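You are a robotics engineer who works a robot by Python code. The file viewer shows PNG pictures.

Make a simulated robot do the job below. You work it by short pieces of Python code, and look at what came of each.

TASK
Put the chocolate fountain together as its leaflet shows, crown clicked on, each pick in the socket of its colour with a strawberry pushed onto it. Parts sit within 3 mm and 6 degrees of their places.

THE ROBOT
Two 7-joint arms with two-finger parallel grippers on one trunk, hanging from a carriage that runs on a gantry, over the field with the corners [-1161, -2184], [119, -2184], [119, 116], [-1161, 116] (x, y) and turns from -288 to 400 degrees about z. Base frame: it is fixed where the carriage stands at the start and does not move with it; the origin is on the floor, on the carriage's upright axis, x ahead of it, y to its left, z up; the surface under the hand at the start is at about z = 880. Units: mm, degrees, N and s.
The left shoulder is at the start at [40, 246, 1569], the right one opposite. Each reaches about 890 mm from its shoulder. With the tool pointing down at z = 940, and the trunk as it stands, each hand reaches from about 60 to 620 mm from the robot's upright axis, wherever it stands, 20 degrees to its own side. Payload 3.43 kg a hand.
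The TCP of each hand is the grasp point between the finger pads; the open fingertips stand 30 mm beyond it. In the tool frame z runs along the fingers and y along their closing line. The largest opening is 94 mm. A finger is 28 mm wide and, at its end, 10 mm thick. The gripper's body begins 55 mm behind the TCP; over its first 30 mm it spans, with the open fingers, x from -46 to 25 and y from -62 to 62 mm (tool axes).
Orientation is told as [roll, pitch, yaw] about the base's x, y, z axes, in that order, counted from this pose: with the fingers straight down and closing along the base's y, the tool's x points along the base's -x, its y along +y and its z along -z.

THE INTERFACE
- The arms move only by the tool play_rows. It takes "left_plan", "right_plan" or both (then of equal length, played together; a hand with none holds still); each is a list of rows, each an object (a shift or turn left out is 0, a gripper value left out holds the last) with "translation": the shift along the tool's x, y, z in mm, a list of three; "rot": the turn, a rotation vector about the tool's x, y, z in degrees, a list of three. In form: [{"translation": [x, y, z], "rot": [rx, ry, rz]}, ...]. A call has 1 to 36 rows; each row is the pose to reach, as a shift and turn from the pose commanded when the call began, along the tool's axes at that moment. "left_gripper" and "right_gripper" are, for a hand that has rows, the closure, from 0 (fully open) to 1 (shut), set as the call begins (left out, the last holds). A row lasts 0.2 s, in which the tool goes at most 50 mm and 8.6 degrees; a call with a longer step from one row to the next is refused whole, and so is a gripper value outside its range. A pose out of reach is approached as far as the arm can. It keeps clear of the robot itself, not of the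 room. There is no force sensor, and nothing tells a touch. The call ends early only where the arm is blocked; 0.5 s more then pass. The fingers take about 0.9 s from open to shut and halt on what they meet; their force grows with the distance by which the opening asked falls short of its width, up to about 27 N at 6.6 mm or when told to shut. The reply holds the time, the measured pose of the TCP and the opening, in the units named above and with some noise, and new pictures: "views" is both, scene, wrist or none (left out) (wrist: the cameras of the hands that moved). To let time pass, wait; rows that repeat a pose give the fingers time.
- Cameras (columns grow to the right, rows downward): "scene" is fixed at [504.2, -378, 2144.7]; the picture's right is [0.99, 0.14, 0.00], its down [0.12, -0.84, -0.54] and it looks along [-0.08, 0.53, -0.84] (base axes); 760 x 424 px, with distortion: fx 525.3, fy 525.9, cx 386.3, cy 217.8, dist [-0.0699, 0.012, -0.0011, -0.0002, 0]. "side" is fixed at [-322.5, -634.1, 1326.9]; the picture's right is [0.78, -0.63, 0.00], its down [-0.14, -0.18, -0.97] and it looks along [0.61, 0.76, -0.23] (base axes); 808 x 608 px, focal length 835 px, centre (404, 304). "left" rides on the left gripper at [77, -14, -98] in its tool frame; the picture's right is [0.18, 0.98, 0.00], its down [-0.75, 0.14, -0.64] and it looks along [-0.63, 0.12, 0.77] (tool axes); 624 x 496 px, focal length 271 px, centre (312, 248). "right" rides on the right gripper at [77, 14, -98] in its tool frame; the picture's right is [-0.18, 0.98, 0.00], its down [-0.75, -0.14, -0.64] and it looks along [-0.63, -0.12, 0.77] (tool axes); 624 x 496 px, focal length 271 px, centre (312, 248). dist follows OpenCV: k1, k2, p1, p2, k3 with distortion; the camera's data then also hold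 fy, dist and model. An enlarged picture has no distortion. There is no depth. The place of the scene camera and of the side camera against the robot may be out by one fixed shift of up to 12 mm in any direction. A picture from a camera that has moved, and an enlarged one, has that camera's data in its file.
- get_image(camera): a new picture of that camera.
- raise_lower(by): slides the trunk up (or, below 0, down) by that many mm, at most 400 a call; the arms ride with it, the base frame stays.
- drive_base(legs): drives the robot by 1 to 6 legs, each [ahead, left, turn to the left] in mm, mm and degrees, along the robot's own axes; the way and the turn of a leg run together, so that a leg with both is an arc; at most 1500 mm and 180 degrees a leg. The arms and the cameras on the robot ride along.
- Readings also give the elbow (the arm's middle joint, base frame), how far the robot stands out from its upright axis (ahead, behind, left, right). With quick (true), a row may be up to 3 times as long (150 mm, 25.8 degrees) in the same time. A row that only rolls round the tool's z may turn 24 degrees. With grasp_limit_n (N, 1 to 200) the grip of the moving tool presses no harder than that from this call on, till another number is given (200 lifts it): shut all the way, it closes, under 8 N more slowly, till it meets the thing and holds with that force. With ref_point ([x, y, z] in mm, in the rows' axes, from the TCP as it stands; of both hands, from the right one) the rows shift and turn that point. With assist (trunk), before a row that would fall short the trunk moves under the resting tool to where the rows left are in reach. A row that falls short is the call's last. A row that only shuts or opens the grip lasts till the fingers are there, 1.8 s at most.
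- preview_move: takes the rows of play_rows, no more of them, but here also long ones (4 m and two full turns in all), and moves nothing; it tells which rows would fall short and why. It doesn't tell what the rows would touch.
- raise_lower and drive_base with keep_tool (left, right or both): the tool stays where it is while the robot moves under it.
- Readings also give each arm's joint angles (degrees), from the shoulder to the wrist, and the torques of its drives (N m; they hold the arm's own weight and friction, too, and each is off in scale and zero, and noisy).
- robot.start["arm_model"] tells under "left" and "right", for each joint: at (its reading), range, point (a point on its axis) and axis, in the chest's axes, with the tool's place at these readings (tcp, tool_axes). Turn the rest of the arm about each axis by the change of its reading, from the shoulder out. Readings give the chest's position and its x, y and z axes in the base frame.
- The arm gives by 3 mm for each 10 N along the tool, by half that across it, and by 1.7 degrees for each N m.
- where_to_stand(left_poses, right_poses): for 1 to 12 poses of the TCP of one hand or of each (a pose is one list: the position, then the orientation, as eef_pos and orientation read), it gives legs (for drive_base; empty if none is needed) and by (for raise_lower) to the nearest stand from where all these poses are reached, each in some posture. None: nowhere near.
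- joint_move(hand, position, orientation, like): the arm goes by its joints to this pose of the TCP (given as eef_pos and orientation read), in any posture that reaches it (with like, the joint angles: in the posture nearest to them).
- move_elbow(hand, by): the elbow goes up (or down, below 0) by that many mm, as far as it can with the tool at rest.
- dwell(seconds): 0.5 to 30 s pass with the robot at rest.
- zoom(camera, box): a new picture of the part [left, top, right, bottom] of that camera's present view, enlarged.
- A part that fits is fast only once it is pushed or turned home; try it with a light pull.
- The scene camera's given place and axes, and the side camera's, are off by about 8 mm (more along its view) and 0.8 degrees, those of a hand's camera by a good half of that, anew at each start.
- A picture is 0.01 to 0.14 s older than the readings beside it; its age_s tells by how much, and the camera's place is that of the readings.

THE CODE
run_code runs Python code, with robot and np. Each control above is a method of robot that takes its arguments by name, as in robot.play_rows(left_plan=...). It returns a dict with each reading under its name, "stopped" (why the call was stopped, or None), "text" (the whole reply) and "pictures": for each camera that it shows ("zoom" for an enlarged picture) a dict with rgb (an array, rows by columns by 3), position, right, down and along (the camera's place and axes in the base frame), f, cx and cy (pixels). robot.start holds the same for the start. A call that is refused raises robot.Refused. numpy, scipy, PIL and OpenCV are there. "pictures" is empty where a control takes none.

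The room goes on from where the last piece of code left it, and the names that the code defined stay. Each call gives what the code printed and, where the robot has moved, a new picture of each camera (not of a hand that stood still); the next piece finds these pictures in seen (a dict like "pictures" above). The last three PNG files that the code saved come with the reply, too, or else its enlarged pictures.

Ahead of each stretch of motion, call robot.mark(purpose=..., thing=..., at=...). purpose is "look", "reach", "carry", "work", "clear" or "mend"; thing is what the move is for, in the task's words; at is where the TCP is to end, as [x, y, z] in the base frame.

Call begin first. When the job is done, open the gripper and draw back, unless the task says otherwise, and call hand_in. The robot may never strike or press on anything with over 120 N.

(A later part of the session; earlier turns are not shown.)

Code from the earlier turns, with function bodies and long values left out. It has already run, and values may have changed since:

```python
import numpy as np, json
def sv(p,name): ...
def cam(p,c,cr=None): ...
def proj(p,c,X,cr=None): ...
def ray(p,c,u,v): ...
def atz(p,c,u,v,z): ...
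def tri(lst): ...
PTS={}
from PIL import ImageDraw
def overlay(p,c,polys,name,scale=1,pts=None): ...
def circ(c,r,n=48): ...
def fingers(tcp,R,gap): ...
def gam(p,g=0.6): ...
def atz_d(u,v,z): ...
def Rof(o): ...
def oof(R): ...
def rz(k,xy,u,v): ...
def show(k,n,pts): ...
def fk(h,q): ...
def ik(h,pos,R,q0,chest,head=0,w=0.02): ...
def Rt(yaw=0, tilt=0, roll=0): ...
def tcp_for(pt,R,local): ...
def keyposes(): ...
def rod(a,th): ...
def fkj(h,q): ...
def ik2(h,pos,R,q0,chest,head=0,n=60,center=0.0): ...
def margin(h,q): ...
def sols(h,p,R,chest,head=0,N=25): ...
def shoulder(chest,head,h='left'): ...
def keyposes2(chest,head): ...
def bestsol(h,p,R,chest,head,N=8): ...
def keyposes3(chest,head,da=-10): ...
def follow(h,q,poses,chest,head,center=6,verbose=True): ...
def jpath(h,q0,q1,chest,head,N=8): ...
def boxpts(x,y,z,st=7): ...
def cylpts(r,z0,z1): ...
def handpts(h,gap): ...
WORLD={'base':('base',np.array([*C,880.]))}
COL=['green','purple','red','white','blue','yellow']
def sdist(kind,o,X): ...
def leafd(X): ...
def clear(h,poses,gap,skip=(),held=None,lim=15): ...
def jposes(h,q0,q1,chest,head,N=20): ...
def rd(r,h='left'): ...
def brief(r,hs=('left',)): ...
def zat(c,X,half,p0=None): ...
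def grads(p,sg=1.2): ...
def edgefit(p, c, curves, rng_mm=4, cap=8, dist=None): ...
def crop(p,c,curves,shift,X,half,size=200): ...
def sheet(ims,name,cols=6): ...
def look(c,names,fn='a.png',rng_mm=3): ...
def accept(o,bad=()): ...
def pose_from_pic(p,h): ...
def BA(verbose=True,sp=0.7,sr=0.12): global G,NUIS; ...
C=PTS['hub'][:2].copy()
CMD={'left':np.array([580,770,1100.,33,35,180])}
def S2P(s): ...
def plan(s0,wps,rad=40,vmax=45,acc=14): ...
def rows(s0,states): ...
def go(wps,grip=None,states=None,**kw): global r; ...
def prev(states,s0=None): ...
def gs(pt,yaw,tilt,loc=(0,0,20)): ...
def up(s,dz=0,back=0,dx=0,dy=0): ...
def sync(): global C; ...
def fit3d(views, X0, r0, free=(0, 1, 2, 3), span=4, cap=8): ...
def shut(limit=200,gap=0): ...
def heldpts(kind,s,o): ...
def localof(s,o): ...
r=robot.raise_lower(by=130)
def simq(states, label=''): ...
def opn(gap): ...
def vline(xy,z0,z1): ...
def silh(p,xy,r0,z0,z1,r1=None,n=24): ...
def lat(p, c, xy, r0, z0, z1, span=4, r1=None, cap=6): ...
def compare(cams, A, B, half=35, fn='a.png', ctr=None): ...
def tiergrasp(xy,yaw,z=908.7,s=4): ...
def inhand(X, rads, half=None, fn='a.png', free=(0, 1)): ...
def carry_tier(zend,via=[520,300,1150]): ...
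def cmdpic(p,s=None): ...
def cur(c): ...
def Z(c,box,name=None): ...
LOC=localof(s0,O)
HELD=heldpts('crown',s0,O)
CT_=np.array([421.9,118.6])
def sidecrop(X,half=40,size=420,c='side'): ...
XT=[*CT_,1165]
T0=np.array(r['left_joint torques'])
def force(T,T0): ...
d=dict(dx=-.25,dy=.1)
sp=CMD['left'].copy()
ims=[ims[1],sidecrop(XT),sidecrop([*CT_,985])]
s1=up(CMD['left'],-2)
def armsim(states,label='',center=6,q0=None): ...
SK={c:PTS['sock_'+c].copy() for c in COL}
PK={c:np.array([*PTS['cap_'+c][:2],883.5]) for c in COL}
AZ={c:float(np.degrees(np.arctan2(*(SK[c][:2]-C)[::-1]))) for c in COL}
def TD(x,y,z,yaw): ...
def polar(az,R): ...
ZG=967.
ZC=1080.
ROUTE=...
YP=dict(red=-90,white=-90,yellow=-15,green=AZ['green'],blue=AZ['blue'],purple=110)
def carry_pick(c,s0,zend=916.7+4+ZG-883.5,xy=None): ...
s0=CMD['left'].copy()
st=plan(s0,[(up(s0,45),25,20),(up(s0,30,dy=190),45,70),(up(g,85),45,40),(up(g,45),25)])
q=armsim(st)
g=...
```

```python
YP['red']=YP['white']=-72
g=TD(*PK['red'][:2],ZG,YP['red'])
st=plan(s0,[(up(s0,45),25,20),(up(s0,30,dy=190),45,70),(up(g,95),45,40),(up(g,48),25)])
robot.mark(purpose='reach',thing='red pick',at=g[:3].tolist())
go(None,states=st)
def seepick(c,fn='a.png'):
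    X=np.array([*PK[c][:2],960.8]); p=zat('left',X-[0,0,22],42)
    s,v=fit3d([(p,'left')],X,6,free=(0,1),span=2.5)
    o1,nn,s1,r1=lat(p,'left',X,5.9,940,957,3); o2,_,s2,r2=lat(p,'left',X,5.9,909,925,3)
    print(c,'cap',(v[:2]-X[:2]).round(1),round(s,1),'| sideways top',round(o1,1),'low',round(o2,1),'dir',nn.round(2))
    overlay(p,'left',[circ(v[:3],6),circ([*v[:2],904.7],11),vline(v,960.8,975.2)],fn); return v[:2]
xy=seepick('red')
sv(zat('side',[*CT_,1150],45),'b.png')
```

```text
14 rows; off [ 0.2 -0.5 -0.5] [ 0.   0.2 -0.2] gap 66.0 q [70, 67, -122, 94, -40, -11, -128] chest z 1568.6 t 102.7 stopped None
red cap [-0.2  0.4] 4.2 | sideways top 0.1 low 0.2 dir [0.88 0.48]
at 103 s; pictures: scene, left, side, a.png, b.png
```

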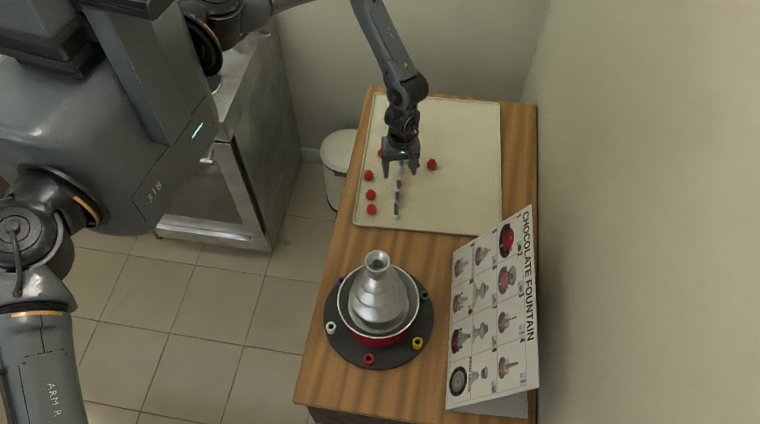

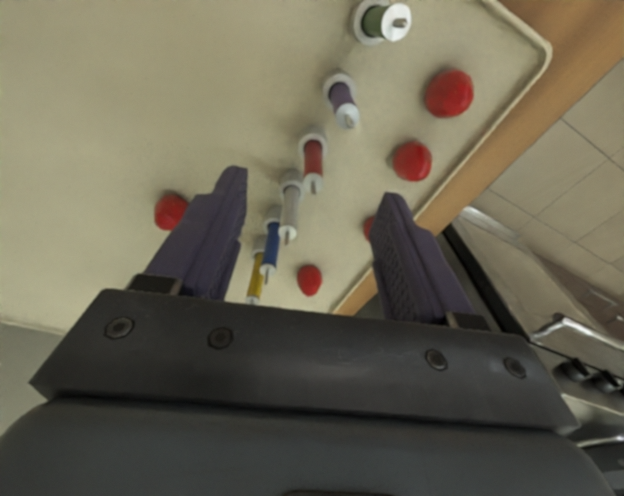

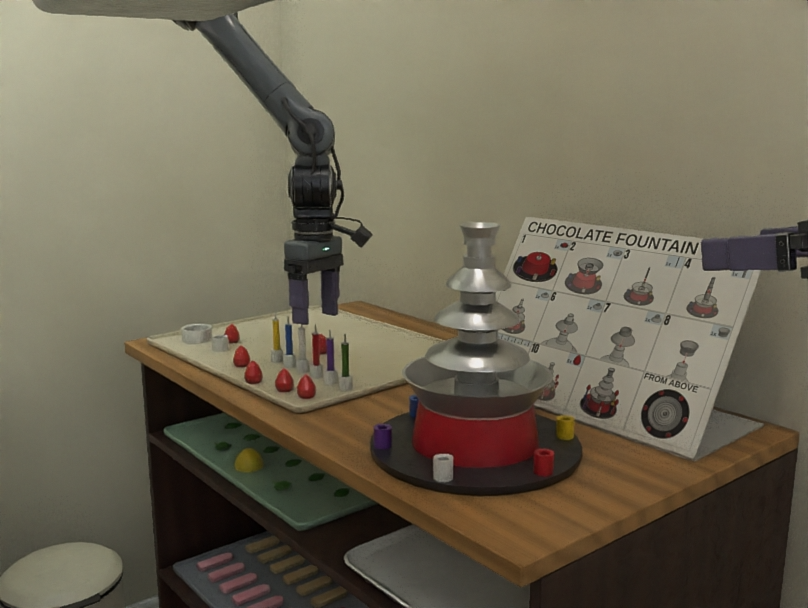

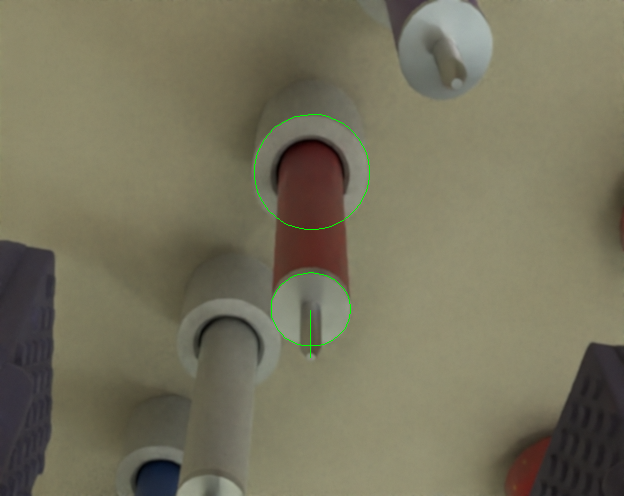

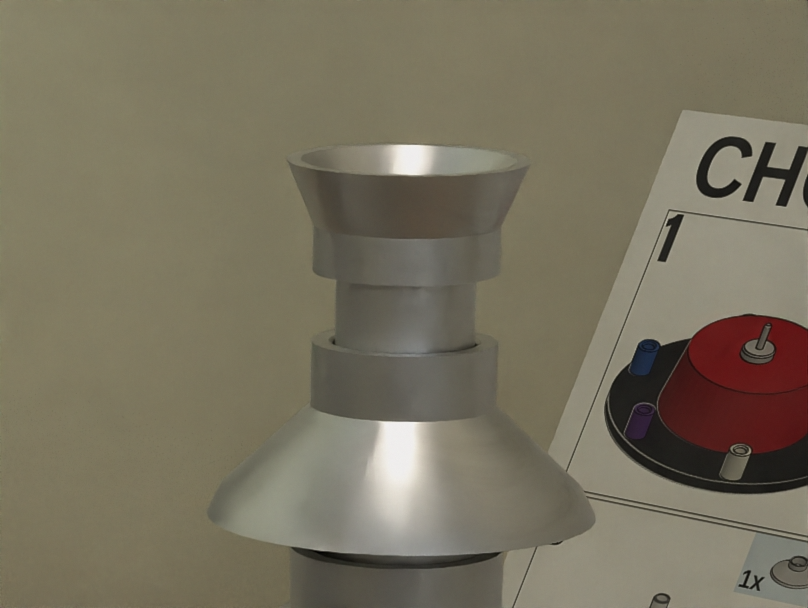

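```python
def take_pick(c,xy,descend=True):
    global LOC,HELD
    g=TD(*xy,ZG,YP[c])
    if descend: go([(g,22)],grip=26)
    shut()
    assert 8<r['left_finger_gap']<13.5
    s0=CMD['left'].copy(); HELD=heldpts('pick',s0,[*xy,883.5])
    st=carry_pick(c,s0)
    cl=clear('left',[S2P(s) for s in st[2:]],12,skip=['p_'+c,'h_'+c,'s_'+c],held=HELD,lim=20); print(len(st),cl); armsim(st)
    t=robot.preview_move(left_plan=rows(s0,st))['text']; print(t)
    assert t.startswith('every') and min([v[0] for v in cl.values()]+[99])>9
    robot.mark(purpose='carry',thing=c+' pick',at=[*SK[c][:2],ZG+6.5])
    go(None,states=st)
def hover_pick(c,cams):
    s=CMD['left']; zb=s[2]-(ZG-883.5); X=np.array([*SK[c][:2],916.7])
    p=zat('left',X+[0,0,5],22)
    sc_,v=fit3d([(p,'left')],X,12,free=(0,1),span=2.5)
    o,nn,s1,r1=lat(p,'left',s[:2],5.9,zb+1,zb+14,3)
    # near half of the pick's bottom edge
    d=p['position'][:2]-s[:2]; a0=np.arctan2(d[1],d[0]); t=np.linspace(a0-1.2,a0+1.2,40)
    arc=np.stack([s[0]+5.9*np.cos(t),s[1]+5.9*np.sin(t),zb+0*t],1)
    sh,s2,sc=edgefit(p,'left',[arc],2.0); u,w=proj(p,'left',np.array([*s[:2],zb]))+sh; B=atz(p,'left',u,w,zb)
    print(c,'socket-cmd',(v[:2]-s[:2]).round(2),round(sc_,1),'| pick sideways',round(o,2),nn.round(2),'foot-cmd',(B[:2]-s[:2]).round(2),round(s2,1))
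    overlay(p,'left',[circ(v[:3],12),arc+[*(B[:2]-s[:2]),0]],'b.png')
    xl=B[:2]-v[:2]; xl=xl+nn*((o-(v[:2]-s[:2])@nn)-xl@nn); print('offset by hand camera',xl.round(2))
    if cams: compare(cams,(s[:2],5.9,zb+3,zb+22),(SK[c],12,897,913),half=30,ctr=X+[0,0,3])
    return xl
take_pick('red',xy); xl=hover_pick('red',['side','right'])
```

```text
3 rows; off [-0.4 -0.7 -0.1] [ 0.   0.3 -0.2] gap 26.1 q [64, 61, -122, 86, -34, -9, -128] chest z 1568.6 t 103.6 stopped None
1 rows; off [-0.3 -0.7  0. ] [ 0.   0.2 -0.2] gap 11.1 q [64, 61, -122, 86, -34, -9, -128] chest z 1568.6 t 104.6 stopped None
22 {('fing', 'bowl'): (12.3, 19)}
 end q [  62.   -5. -107.   57.  -63.  -16. -109.] elbow [ 368.  242. 1403.] margin 10 err 0.0 arm clearance (44, 'crown', 21)
every row is in reach
22 rows; off [-0.2 -0.4 -0.1] [ 0.1 -0.  -0.2] gap 11.0 q [66, -7, -115, 58, -59, -10, -104] chest z 1568.8 t 109.6 stopped None
red socket-cmd [-1.29  1.53] 3.3 | pick sideways 0.3 [0.99 0.16] foot-cmd [-0.96 -1.2 ] 7.4
offset by hand camera [ 1.76 -2.5 ]
side: held 2.0 (r 5.9, s 9.6) target 0.1 (r 12.0, s 7.7) dir [ 0.65 -0.76]
right: held 1.8 (r 5.9, s 2.9) target 0.7 (r 12.0, s 7.8) dir [1.   0.08]
offset [ 1.22 -1.46] res [0. 0.]
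at 110 s; pictures: scene, left, side, b.png, a.png
```

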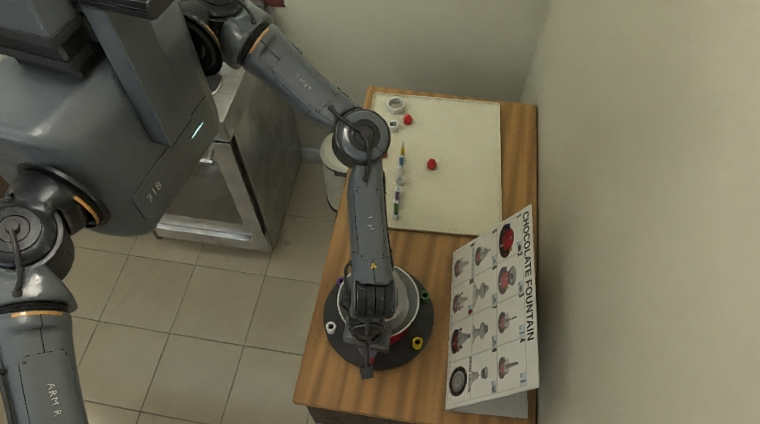

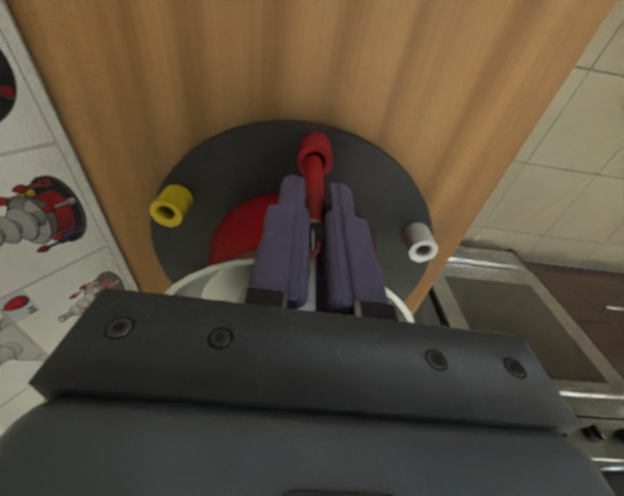

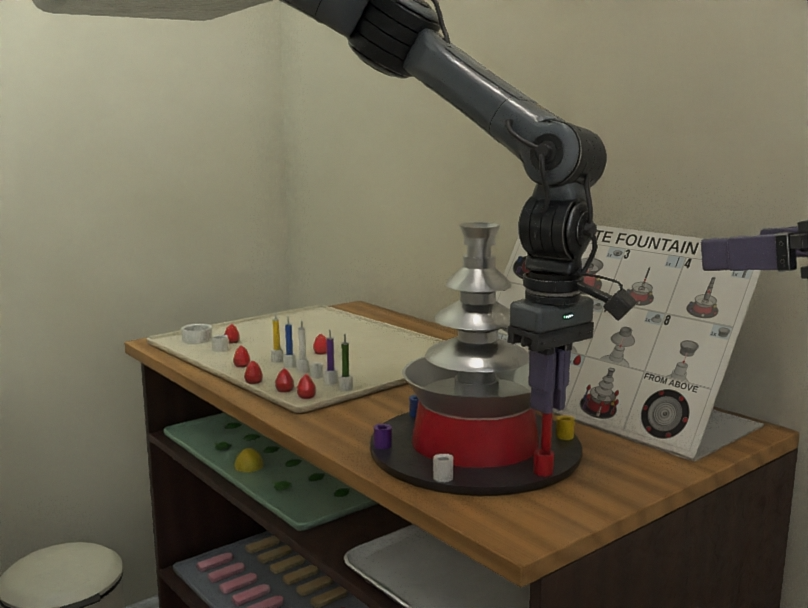

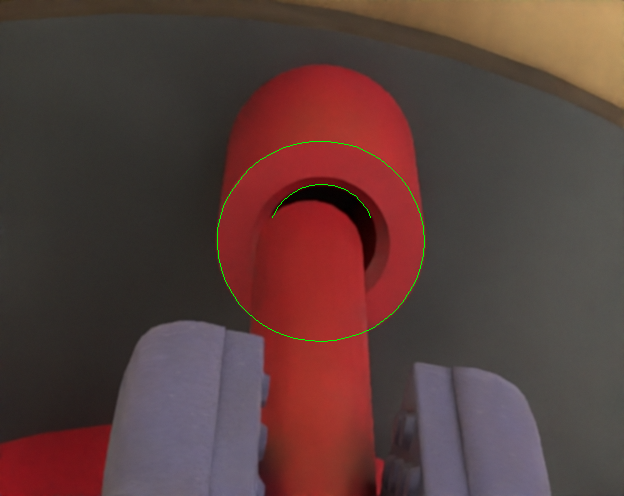

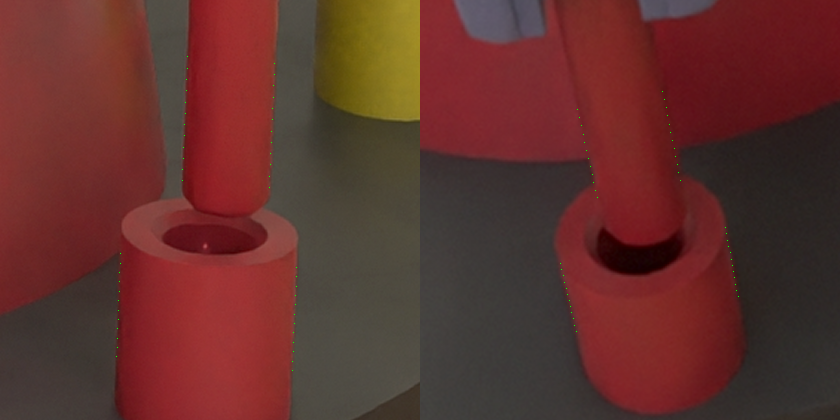

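```python
SKC={}
def insert_pick(c,dxy,depth=32):
    s0=CMD['left'].copy(); d=dict(dx=dxy[0],dy=dxy[1]); T0=np.array(r['left_joint torques'])
    go([(up(s0,-2.5,**d),5,1.5),(up(s0,-9,**d),6,0),(up(s0,-depth,**d),10)])
    SKC[c]=CMD['left'][:2].copy(); print('force',force(r['left_joint torques'],T0))
insert_pick('red',[-1.35,1.5])
X=[*SK['red'][:2],930]; sheet([sidecrop(X,45),sidecrop(X,45,c='right'),crop(zat('left',[*X[:2],920],22),'left',[],np.zeros(2),[*X[:2],920],22,420)],'a.png',3)
```

```text
5 rows; off [ 0.4 -0.3  2.5] [ 0.3  0.1 -0.2] gap 11.0 q [62, -9, -117, 51, -56, -8, -107] chest z 1568.9 t 111.1 stopped None
force [-1.3  2.3  5.3]
at 111 s; pictures: scene, left, side, a.png
```

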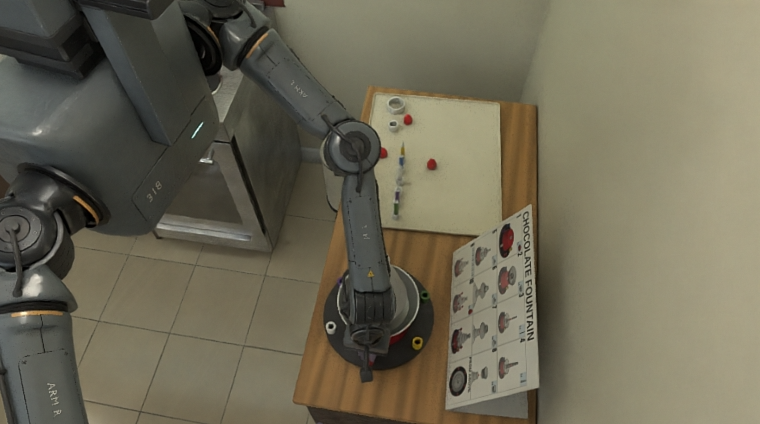

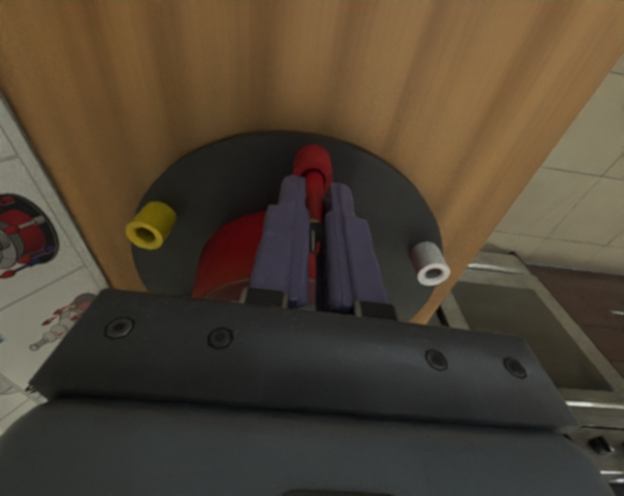

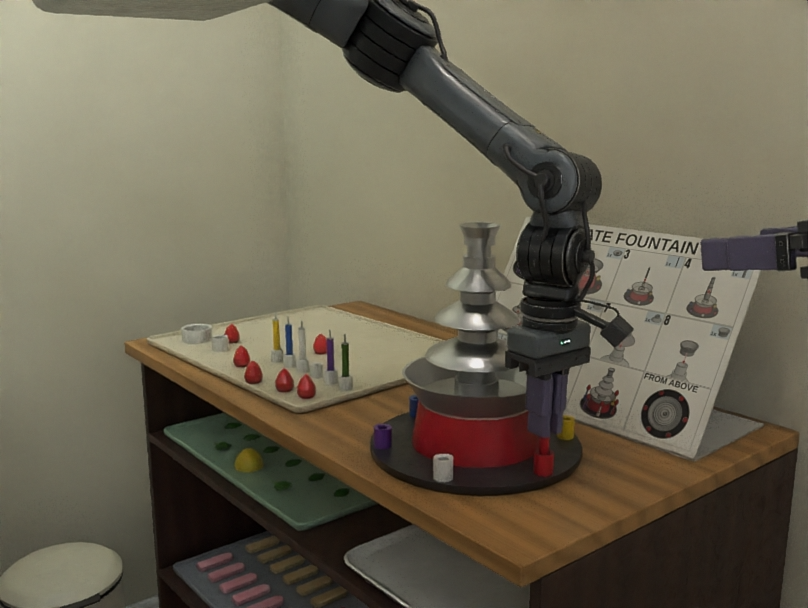

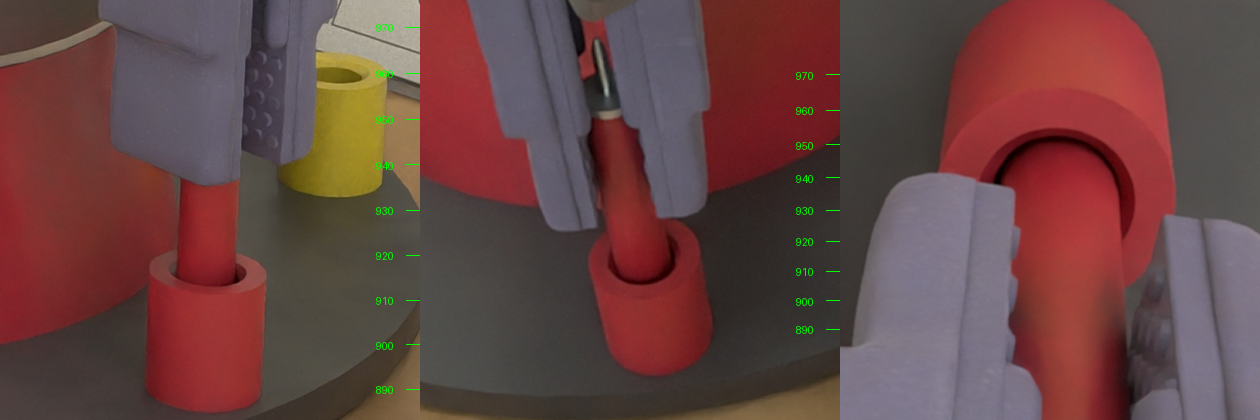

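```python
def leave_to(cfrom,g,gap,zr=1050,lift=46,route=None,thing='',dz0=0):
    s0=CMD['left'].copy(); back=ROUTE[cfrom][::-1] if route is None else route
    n=len(back); wp=[]
    for i,(x,y,yw) in enumerate(back):
        if route is None and i==n-1 and abs(yw-g[3])>30: yw=yw+(g[3]-yw)*0.3
        wp.append((TD(x,y,zr,yw),45,70))
    st=plan(s0,[(up(s0,lift),22,0),(TD(*s0[:2],max(zr,s0[2]+lift+22),s0[3]),35,22)]+wp+[(TD(*g[:2],zr+5,g[3]),45,30),(g,25)])
    cl=clear('left',[S2P(s) for s in st],gap,lim=16); print(len(st),cl); armsim(st)
    t=robot.preview_move(left_plan=rows(s0,st))['text']; print(t)
    assert t.startswith('every') and min([v[0] for v in cl.values()]+[99])>3.5
    robot.mark(purpose='reach',thing=thing,at=g[:3].tolist())
    go(None,states=st)
def release_pick(c):
    WORLD['p_'+c][1][:]=[*SKC[c],890.5]
    robot.mark(purpose='clear',thing=c+' pick',at=up(CMD['left'],50)[:3].tolist())
    s1=up(CMD['left'],1.5); go(None,grip=26,states=[s1,s1])
release_pick('red')
leave_to('red',TD(*PK['white'][:2],ZG,YP['white']),26,thing='white pick')
xy=seepick('white')
SP={}
def spike(c,cams=('side','scene','right'),fn='b.png'):
    X=np.array([*SK[c][:2],968.]); V=[(zat(k,X,22),k) for k in cams]
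    s,v=fit3d([a for a in V if a[1]!='right'] or V,X,6,free=(0,1,2),span=3); print(c,'cap',v.round(1),round(s,1),'minus socket',(v[:2]-X[:2]).round(1))
    sheet([crop(p,k,[circ(v[:3],6)],np.zeros(2),X,22,300) for p,k in V],fn); return v
v=spike('red')
```

```text
2 rows; off [-0.  -0.   0.8] [-0.1  0.1 -0.2] gap 26.0 q [62, -9, -117, 52, -56, -9, -107] chest z 1568.7 t 111.6 stopped None
23 {('fing', 'bowl'): (11.3, 1), ('fing', 'p_red'): (7.1, 0), ('fing', 'p_white'): (7.1, 22)}
 end q [  43.   67.  -93.   82.  -41.  -11. -141.] elbow [ 251.  628. 1449.] margin 13 err 0.0 arm clearance (42, 'crown', 0)
every row is in reach
23 rows; off [-0.7 -0.1 -0.1] [-0.1 -0.   0.1] gap 26.0 q [63, 64, -123, 83, -32, -5, -132] chest z 1571.2 t 116.6 stopped None
white cap [0.1 1. ] 3.5 | sideways top 0.6 low 0.7 dir [0.88 0.48]
red cap [419.   -5.1 967.6   6. ] 13.3 minus socket [-0.3  0.3]
at 117 s; pictures: scene, left, side, a.png, b.png
```

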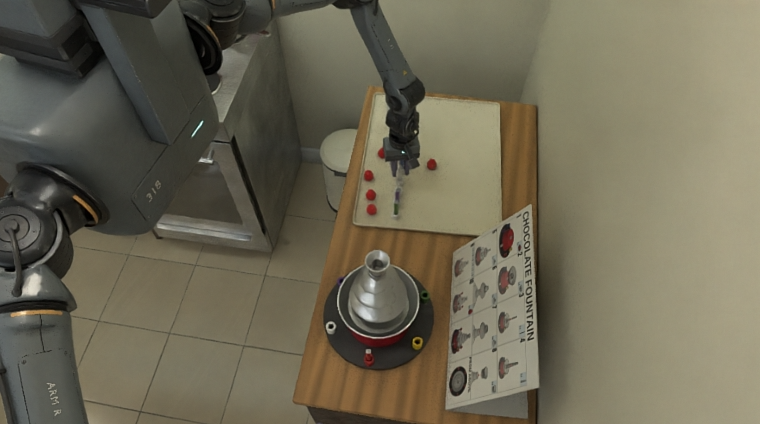

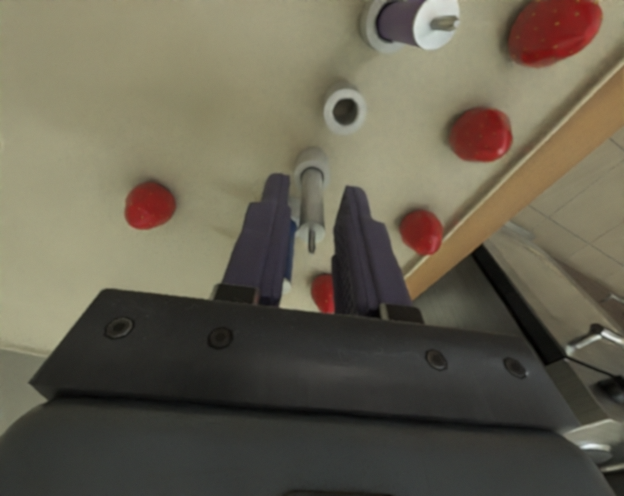

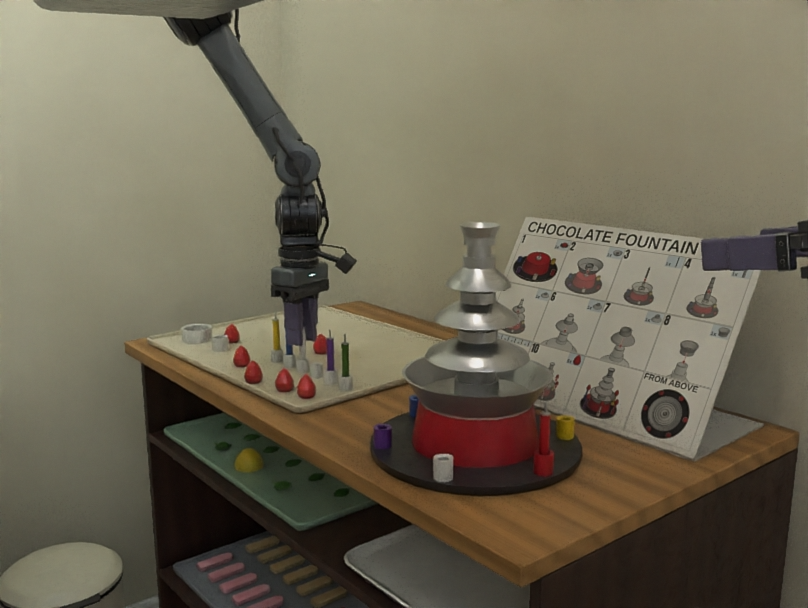

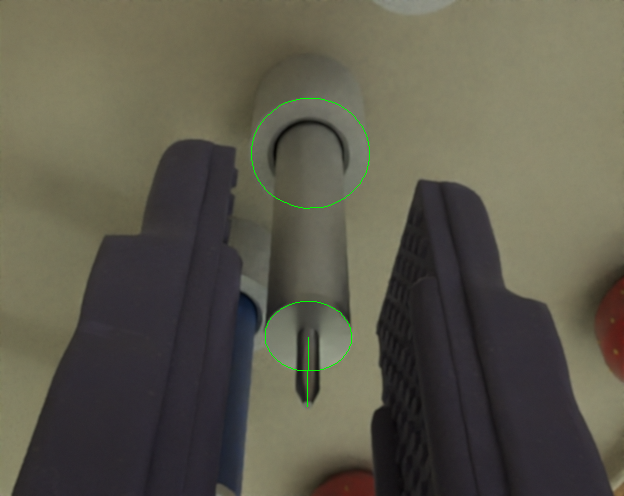

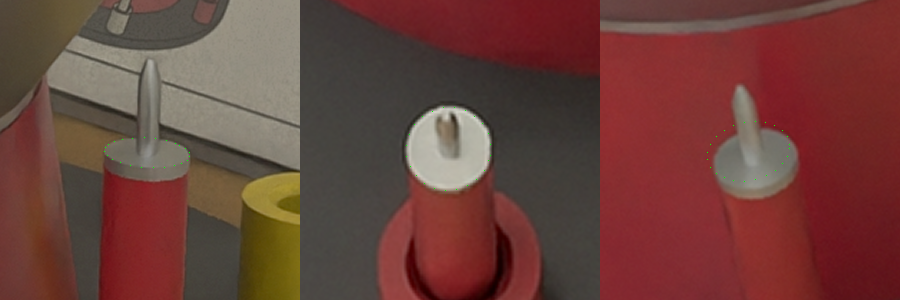

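```python
INH=[0.]
def take_pick(c,xy,bias=(0,0)):
    global HELD
    s0=CMD['left'].copy(); f=np.array([np.cos(np.radians(s0[3])),np.sin(np.radians(s0[3]))]); INH[0]=float((xy-s0[:2])@f)
    shut(); assert 8<r['left_finger_gap']<13.5
    HELD=heldpts('pick',s0,[*(s0[:2]+INH[0]*f),883.5])
    f2=np.array([np.cos(np.radians(AZ[c])),np.sin(np.radians(AZ[c]))])
    st=carry_pick(c,s0,xy=SK[c][:2]+bias-INH[0]*f2)
    cl=clear('left',[S2P(s) for s in st[2:]],12,skip=['p_'+c,'h_'+c,'s_'+c],held=HELD,lim=20); print(len(st),cl); armsim(st)
    t=robot.preview_move(left_plan=rows(s0,st))['text']; print(t)
    assert t.startswith('every') and min([v[0] for v in cl.values()]+[99])>9
    robot.mark(purpose='carry',thing=c+' pick',at=[*SK[c][:2],ZG+6.5])
    go(None,states=st)
def hover_pick(c,cams):
    s=CMD['left']; zb=s[2]-(ZG-883.5); X=np.array([*SK[c][:2],916.7]); f=np.array([np.cos(np.radians(s[3])),np.sin(np.radians(s[3]))])
    pk=s[:2]+INH[0]*f
    p=zat('left',X+[0,0,5],22)
    sc_,v=fit3d([(p,'left')],X,12,free=(0,1),span=3)
    o,nn,s1,r1=lat(p,'left',pk,5.9,zb+2,zb+14,2.5)
    pk=pk+o*nn; xl=pk-v[:2]
    print(c,'socket-model',(v[:2]-X[:2]).round(2),round(sc_,1),'| pick sideways',round(o,2),'| offset by hand camera',xl.round(2))
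    overlay(p,'left',[circ(v[:3],12),circ([*pk,zb+1.2],5.9)],'b.png')
    if cams: compare(cams,(s[:2],5.9,zb+3,zb+22),(SK[c],12,897,913),half=30,ctr=X+[0,0,3])
    return xl
take_pick('white',xy,bias=(-.7,.8)); xl=hover_pick('white',['side','right'])
```

```text
1 rows; off [-0.5 -0.   0.1] [-0.1 -0.   0.1] gap 10.8 q [63, 64, -123, 83, -32, -5, -132] chest z 1571.2 t 117.4 stopped None
20 {('fing', 'bowl'): (13.4, 16)}
 end q [  66.    4. -120.   88.  -58.  -23. -148.] elbow [ 390.  295. 1416.] margin 11 err 0.0 arm clearance (42, 'crown', 19)
every row is in reach
20 rows; off [-0.2 -0.5  1.2] [-0.2  0.2  0. ] gap 10.7 q [65, 4, -119, 89, -59, -24, -148] chest z 1568.2 t 121.8 stopped None
white socket-model [-1.06  1.8 ] 4.2 | pick sideways 0.1 | offset by hand camera [ 0.42 -1.07]
side: held 2.1 (r 5.9, s 16.8) target 0.0 (r 12.0, s 23.9) dir [ 0.74 -0.67]
right: held 0.3 (r 5.4, s 8.9) target 0.3 (r 11.8, s 10.2) dir [0.95 0.32]
offset [-0.72 -1.9 ] res [-0. -0.]
at 122 s; pictures: scene, left, side, b.png, a.png
```

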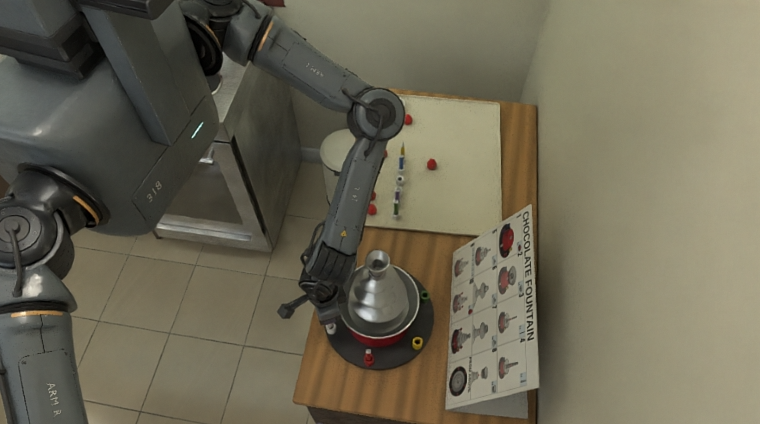

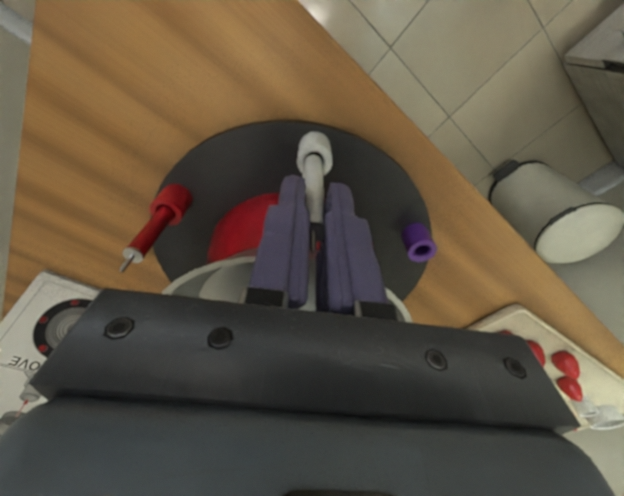

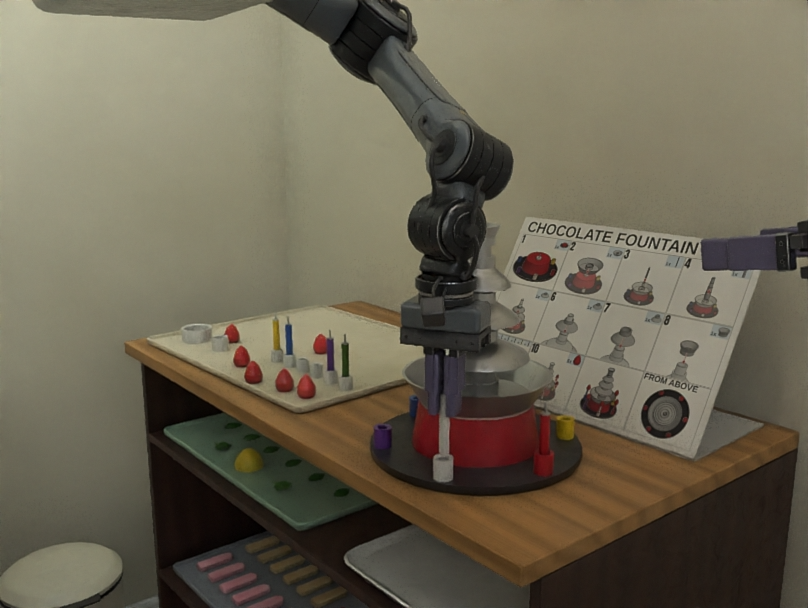

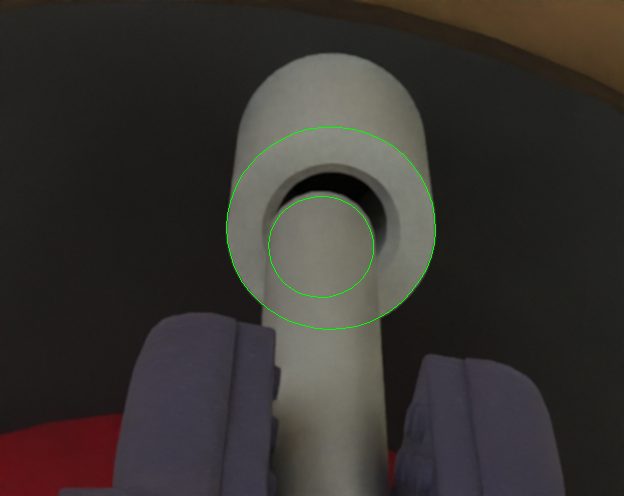

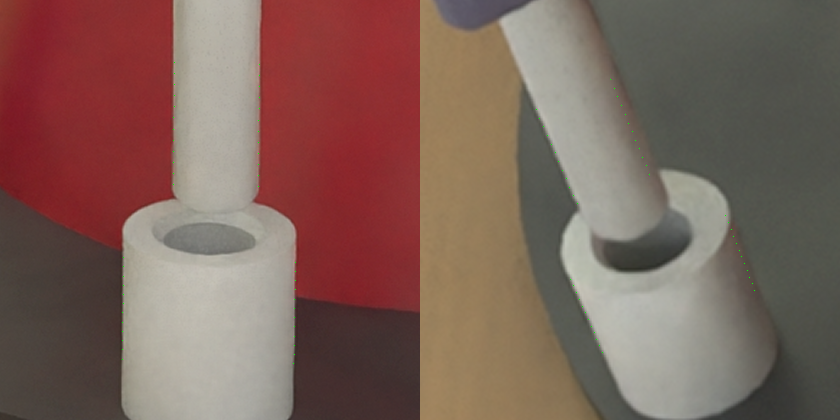

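```python
insert_pick('white',[0.1,1.45])
X=[*SK['white'][:2],930]; sheet([sidecrop(X,45),sidecrop(X,45,c='right'),crop(zat('left',[*X[:2],920],22),'left',[],np.zeros(2),[*X[:2],920],22,420)],'a.png',3)
```

```text
4 rows; off [-0.5 -1.   2. ] [-0.2  0.2  0. ] gap 10.7 q [62, 3, -121, 83, -55, -24, -152] chest z 1568.2 t 123.0 stopped None
force [ 0.5 -1.8  0.2]
at 123 s; pictures: scene, left, side, a.png
```

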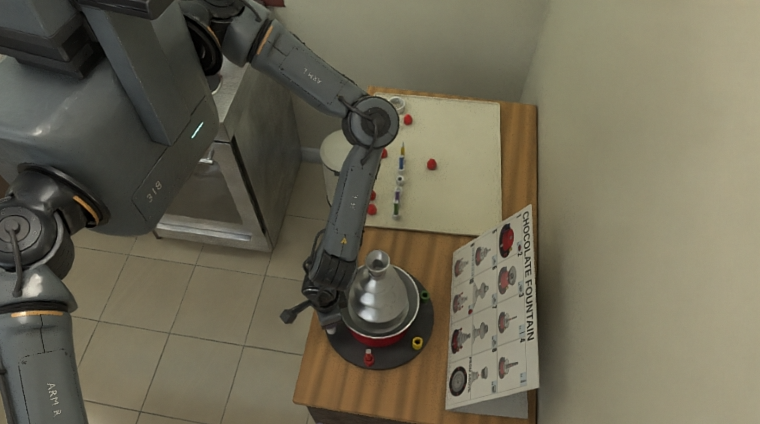

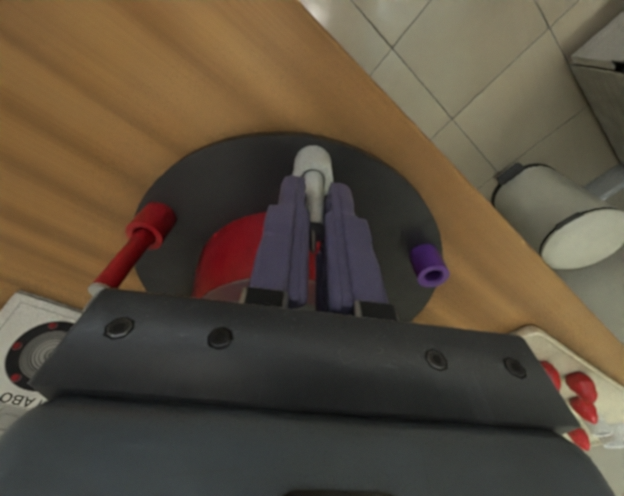

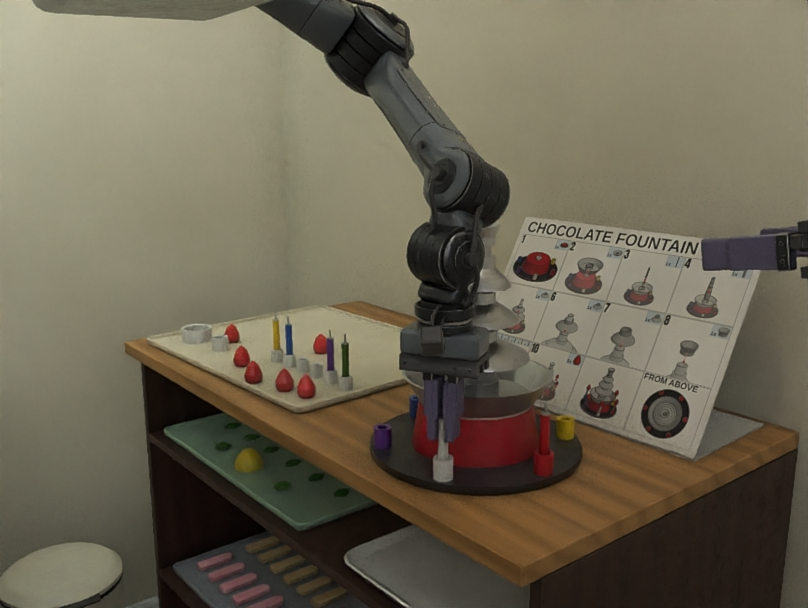

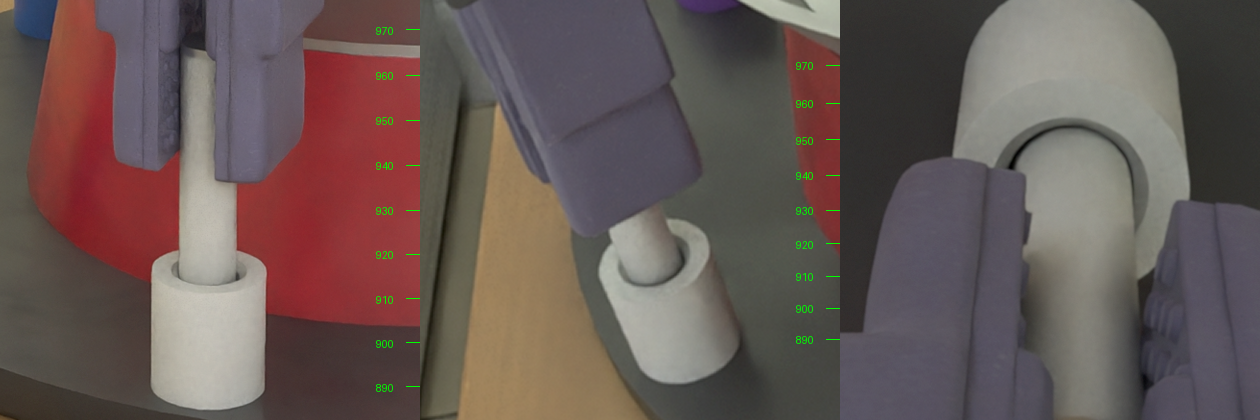

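```python
release_pick('white')
leave_to('white',TD(*PK['yellow'][:2],ZG,YP['yellow']),26,thing='yellow pick')
xy=seepick('yellow'); v=spike('white')
```

```text
2 rows; off [-0.3  1.1 -0.4] [-0.2  0.2  0.1] gap 25.7 q [62, 4, -121, 83, -54, -24, -152] chest z 1568.1 t 123.6 stopped None
25 {('fing', 'bowl'): (13.0, 1), ('fing', 'p_white'): (7.1, 0), ('fing', 'p_blue'): (2.3, 24), ('fing', 'p_yellow'): (7.1, 24)}
 end q [ 33.  70. -80.  73. -42.  -4. -96.] elbow [ 226.  640. 1448.] margin 18 err 0.0 arm clearance (36, 'crown', 0)
every row is in reach
Traceback (most recent call last):
  File "code73", line 3, in <module>
    leave_to('white',TD(*PK['yellow'][:2],ZG,YP['yellow']),26,thing='yellow pick')
    ~~~~~~~~^^^^^^^^^^^^^^^^^^^^^^^^^^^^^^^^^^^^^^^^^^^^^^^^^^^^^^^^^^^^^^^^^^^^^^
  File "code70", line 11, in leave_to
    assert t.startswith('every') and min([v[0] for v in cl.values()]+[99])>3.5
           ^^^^^^^^^^^^^^^^^^^^^^^^^^^^^^^^^^^^^^^^^^^^^^^^^^^^^^^^^^^^^^^^^^^
AssertionError
at 124 s; pictures: scene, left, side
```

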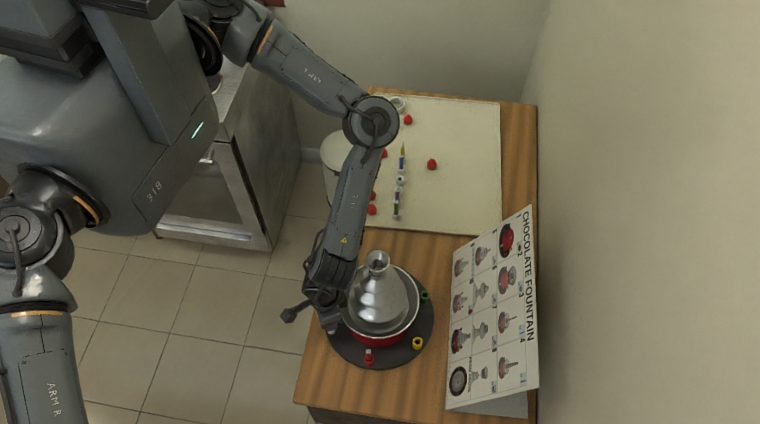

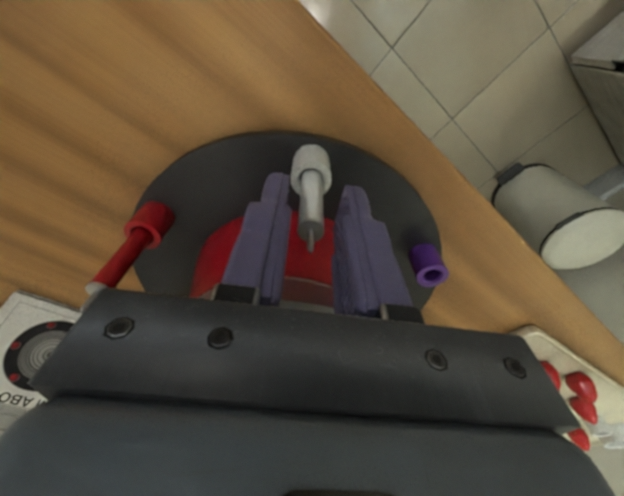

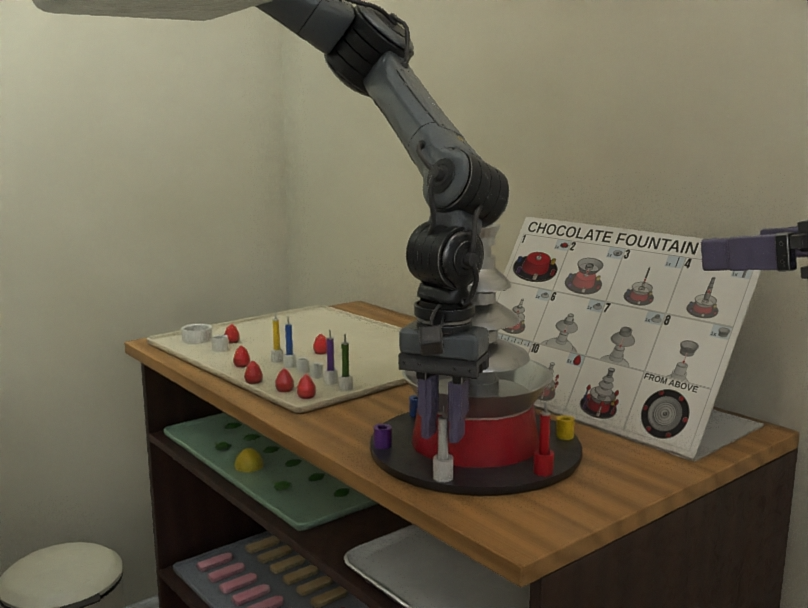

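```python
YP['yellow']=-68; YP['green']=62; YP['purple']=105
ROUTE['yellow']=[(*polar(52,205),-15),(*polar(0,160),-18)]
ROUTE['green']=[(*polar(50,185),40)]
leave_to('white',TD(*PK['yellow'][:2],ZG,YP['yellow']),26,thing='yellow pick')
xy=seepick('yellow'); v=spike('white')
```

```text
23 {('fing', 'bowl'): (13.0, 1), ('fing', 'p_white'): (7.1, 0), ('fing', 'p_yellow'): (7.1, 21)}
 end q [  41.   70.  -93.   73.  -38.   -2. -145.] elbow [ 237.  638. 1458.] margin 18 err 0.0 arm clearance (36, 'crown', 0)
every row is in reach
23 rows; off [ 1.1 -1.1  0.1] [ 0.2 -0.  -0.2] gap 25.7 q [58, 68, -119, 74, -31, 2, -137] chest z 1571.6 t 128.6 stopped None
yellow cap [-1.9  0.4] 3.4 | sideways top -1.3 low -1.3 dir [0.84 0.54]
white cap [312.9  60.1 967.5   6. ] 11.5 minus socket [-0.4  0.5]
at 129 s; pictures: scene, left, side, a.png, b.png
```

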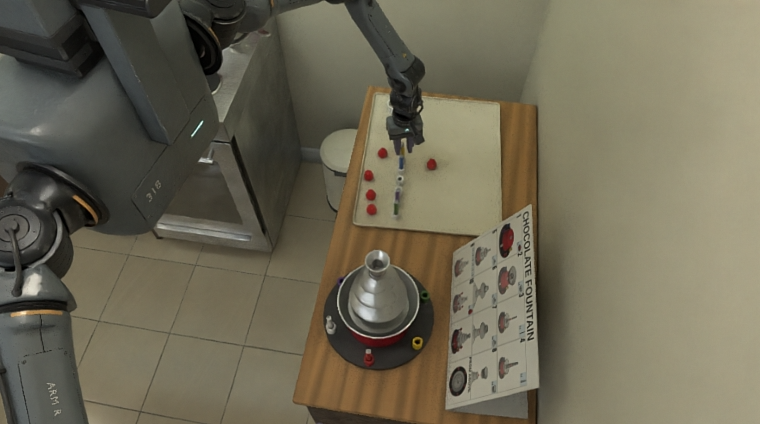

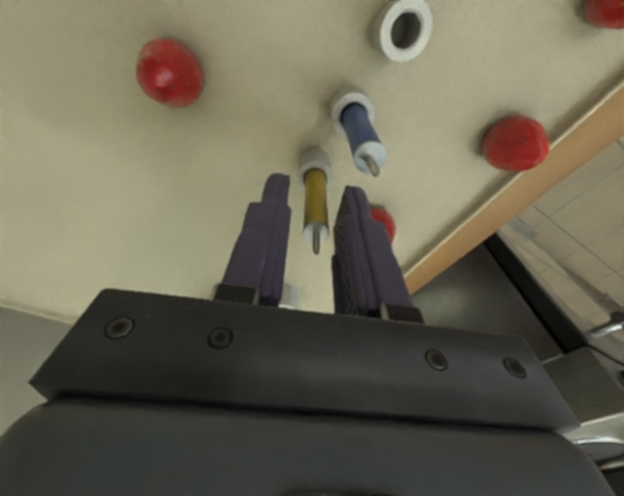

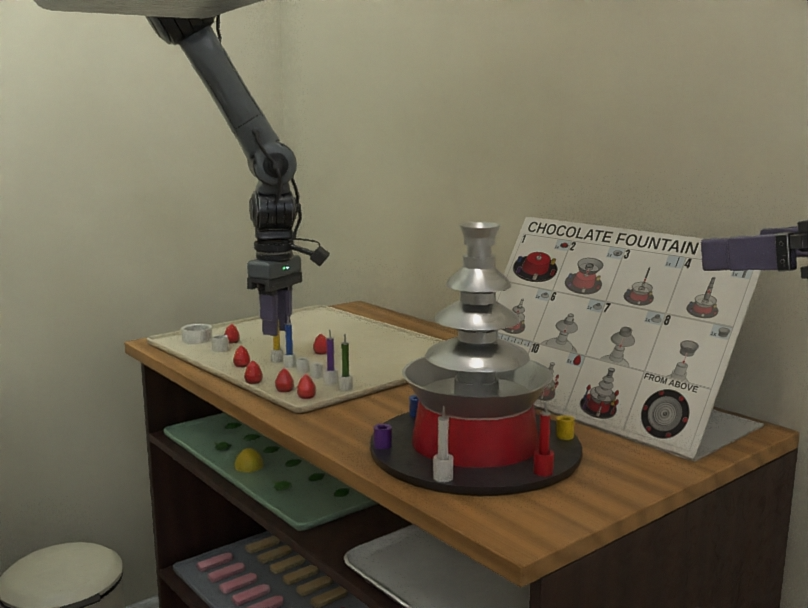

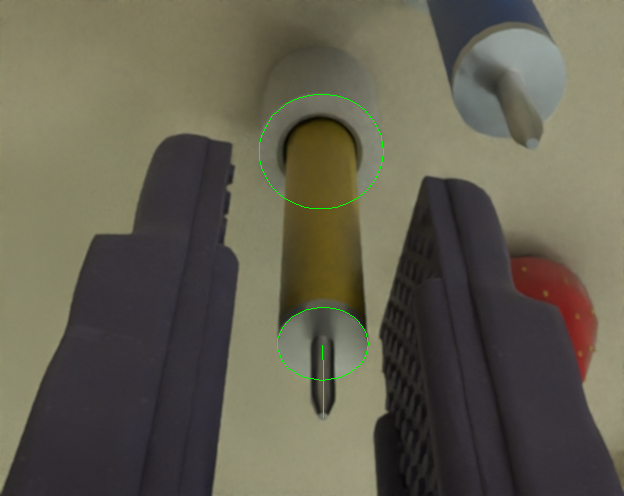

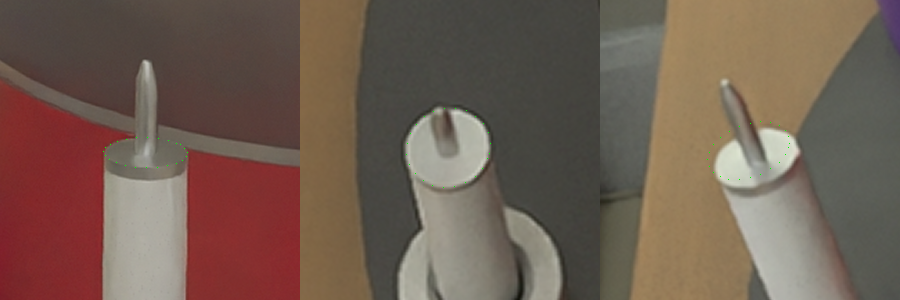

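```python
def take_pick(c,xy,bias=(0,0)):
    global HELD
    s0=CMD['left'].copy(); f=np.array([np.cos(np.radians(s0[3])),np.sin(np.radians(s0[3]))]); e=xy-s0[:2]
    if np.linalg.norm(e-(e@f)*f)>0.8:
        s0[:2]=xy; go(None,grip=0,states=[s0]*3,grasp_limit_n=200)
    else: shut()
    INH[0]=float((xy-s0[:2])@f); assert 8<r['left_finger_gap']<13.5
    HELD=heldpts('pick',s0,[*(s0[:2]+INH[0]*f),883.5])
    f2=np.array([np.cos(np.radians(AZ[c])),np.sin(np.radians(AZ[c]))])
    st=carry_pick(c,s0,xy=SK[c][:2]+bias-INH[0]*f2)
    cl=clear('left',[S2P(s) for s in st[2:]],12,skip=['p_'+c,'h_'+c,'s_'+c],held=HELD,lim=30); print(len(st),cl); armsim(st)
    t=robot.preview_move(left_plan=rows(s0,st))['text']; print(t)
    assert t.startswith('every') and min([v[0] for v in cl.values()]+[99])>9
    robot.mark(purpose='carry',thing=c+' pick',at=[*SK[c][:2],ZG+6.5])
    go(None,states=st)
take_pick('yellow',xy,bias=(-1.1,1.3)); xl=hover_pick('yellow',['side','right'])
```

```text
3 rows; off [ 0.6 -0.7  0.6] [ 0.2 -0.  -0.2] gap 11.2 q [58, 68, -119, 74, -30, 2, -137] chest z 1571.5 t 129.3 stopped None
21 {('fing', 'p_blue'): (29.2, 0), ('held', 'p_blue'): (26.8, 2), ('held', 'bowl'): (18.8, 18), ('fing', 'bowl'): (10.9, 18), ('body', 'tierM'): (21.3, 18), ('held', 'base'): (29.7, 18)}
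 end q [ 61.  -3. -99.  37. -63. -12. -72.] elbow [ 372.  253. 1405.] margin 15 err 0.0 arm clearance (43, 'crown', 20)
every row is in reach
21 rows; off [ 0.5 -2.3  0.3] [ 0.1 -0.2  0.2] gap 11.0 q [65, -4, -110, 40, -60, -4, -64] chest z 1568.2 t 133.9 stopped None
yellow socket-model [-1.87  1.61] 4.9 | pick sideways 0.1 | offset by hand camera [ 0.8  -0.21]
side: held 2.9 (r 5.9, s 13.4) target 0.0 (r 12.0, s 5.7) dir [ 0.63 -0.78]
right: held 4.0 (r 5.9, s 10.5) target 1.2 (r 11.8, s 10.5) dir [ 0.98 -0.21]
offset [ 1.4  -0.41] res [-0. -0.]
at 134 s; pictures: scene, left, side, b.png, a.png
```

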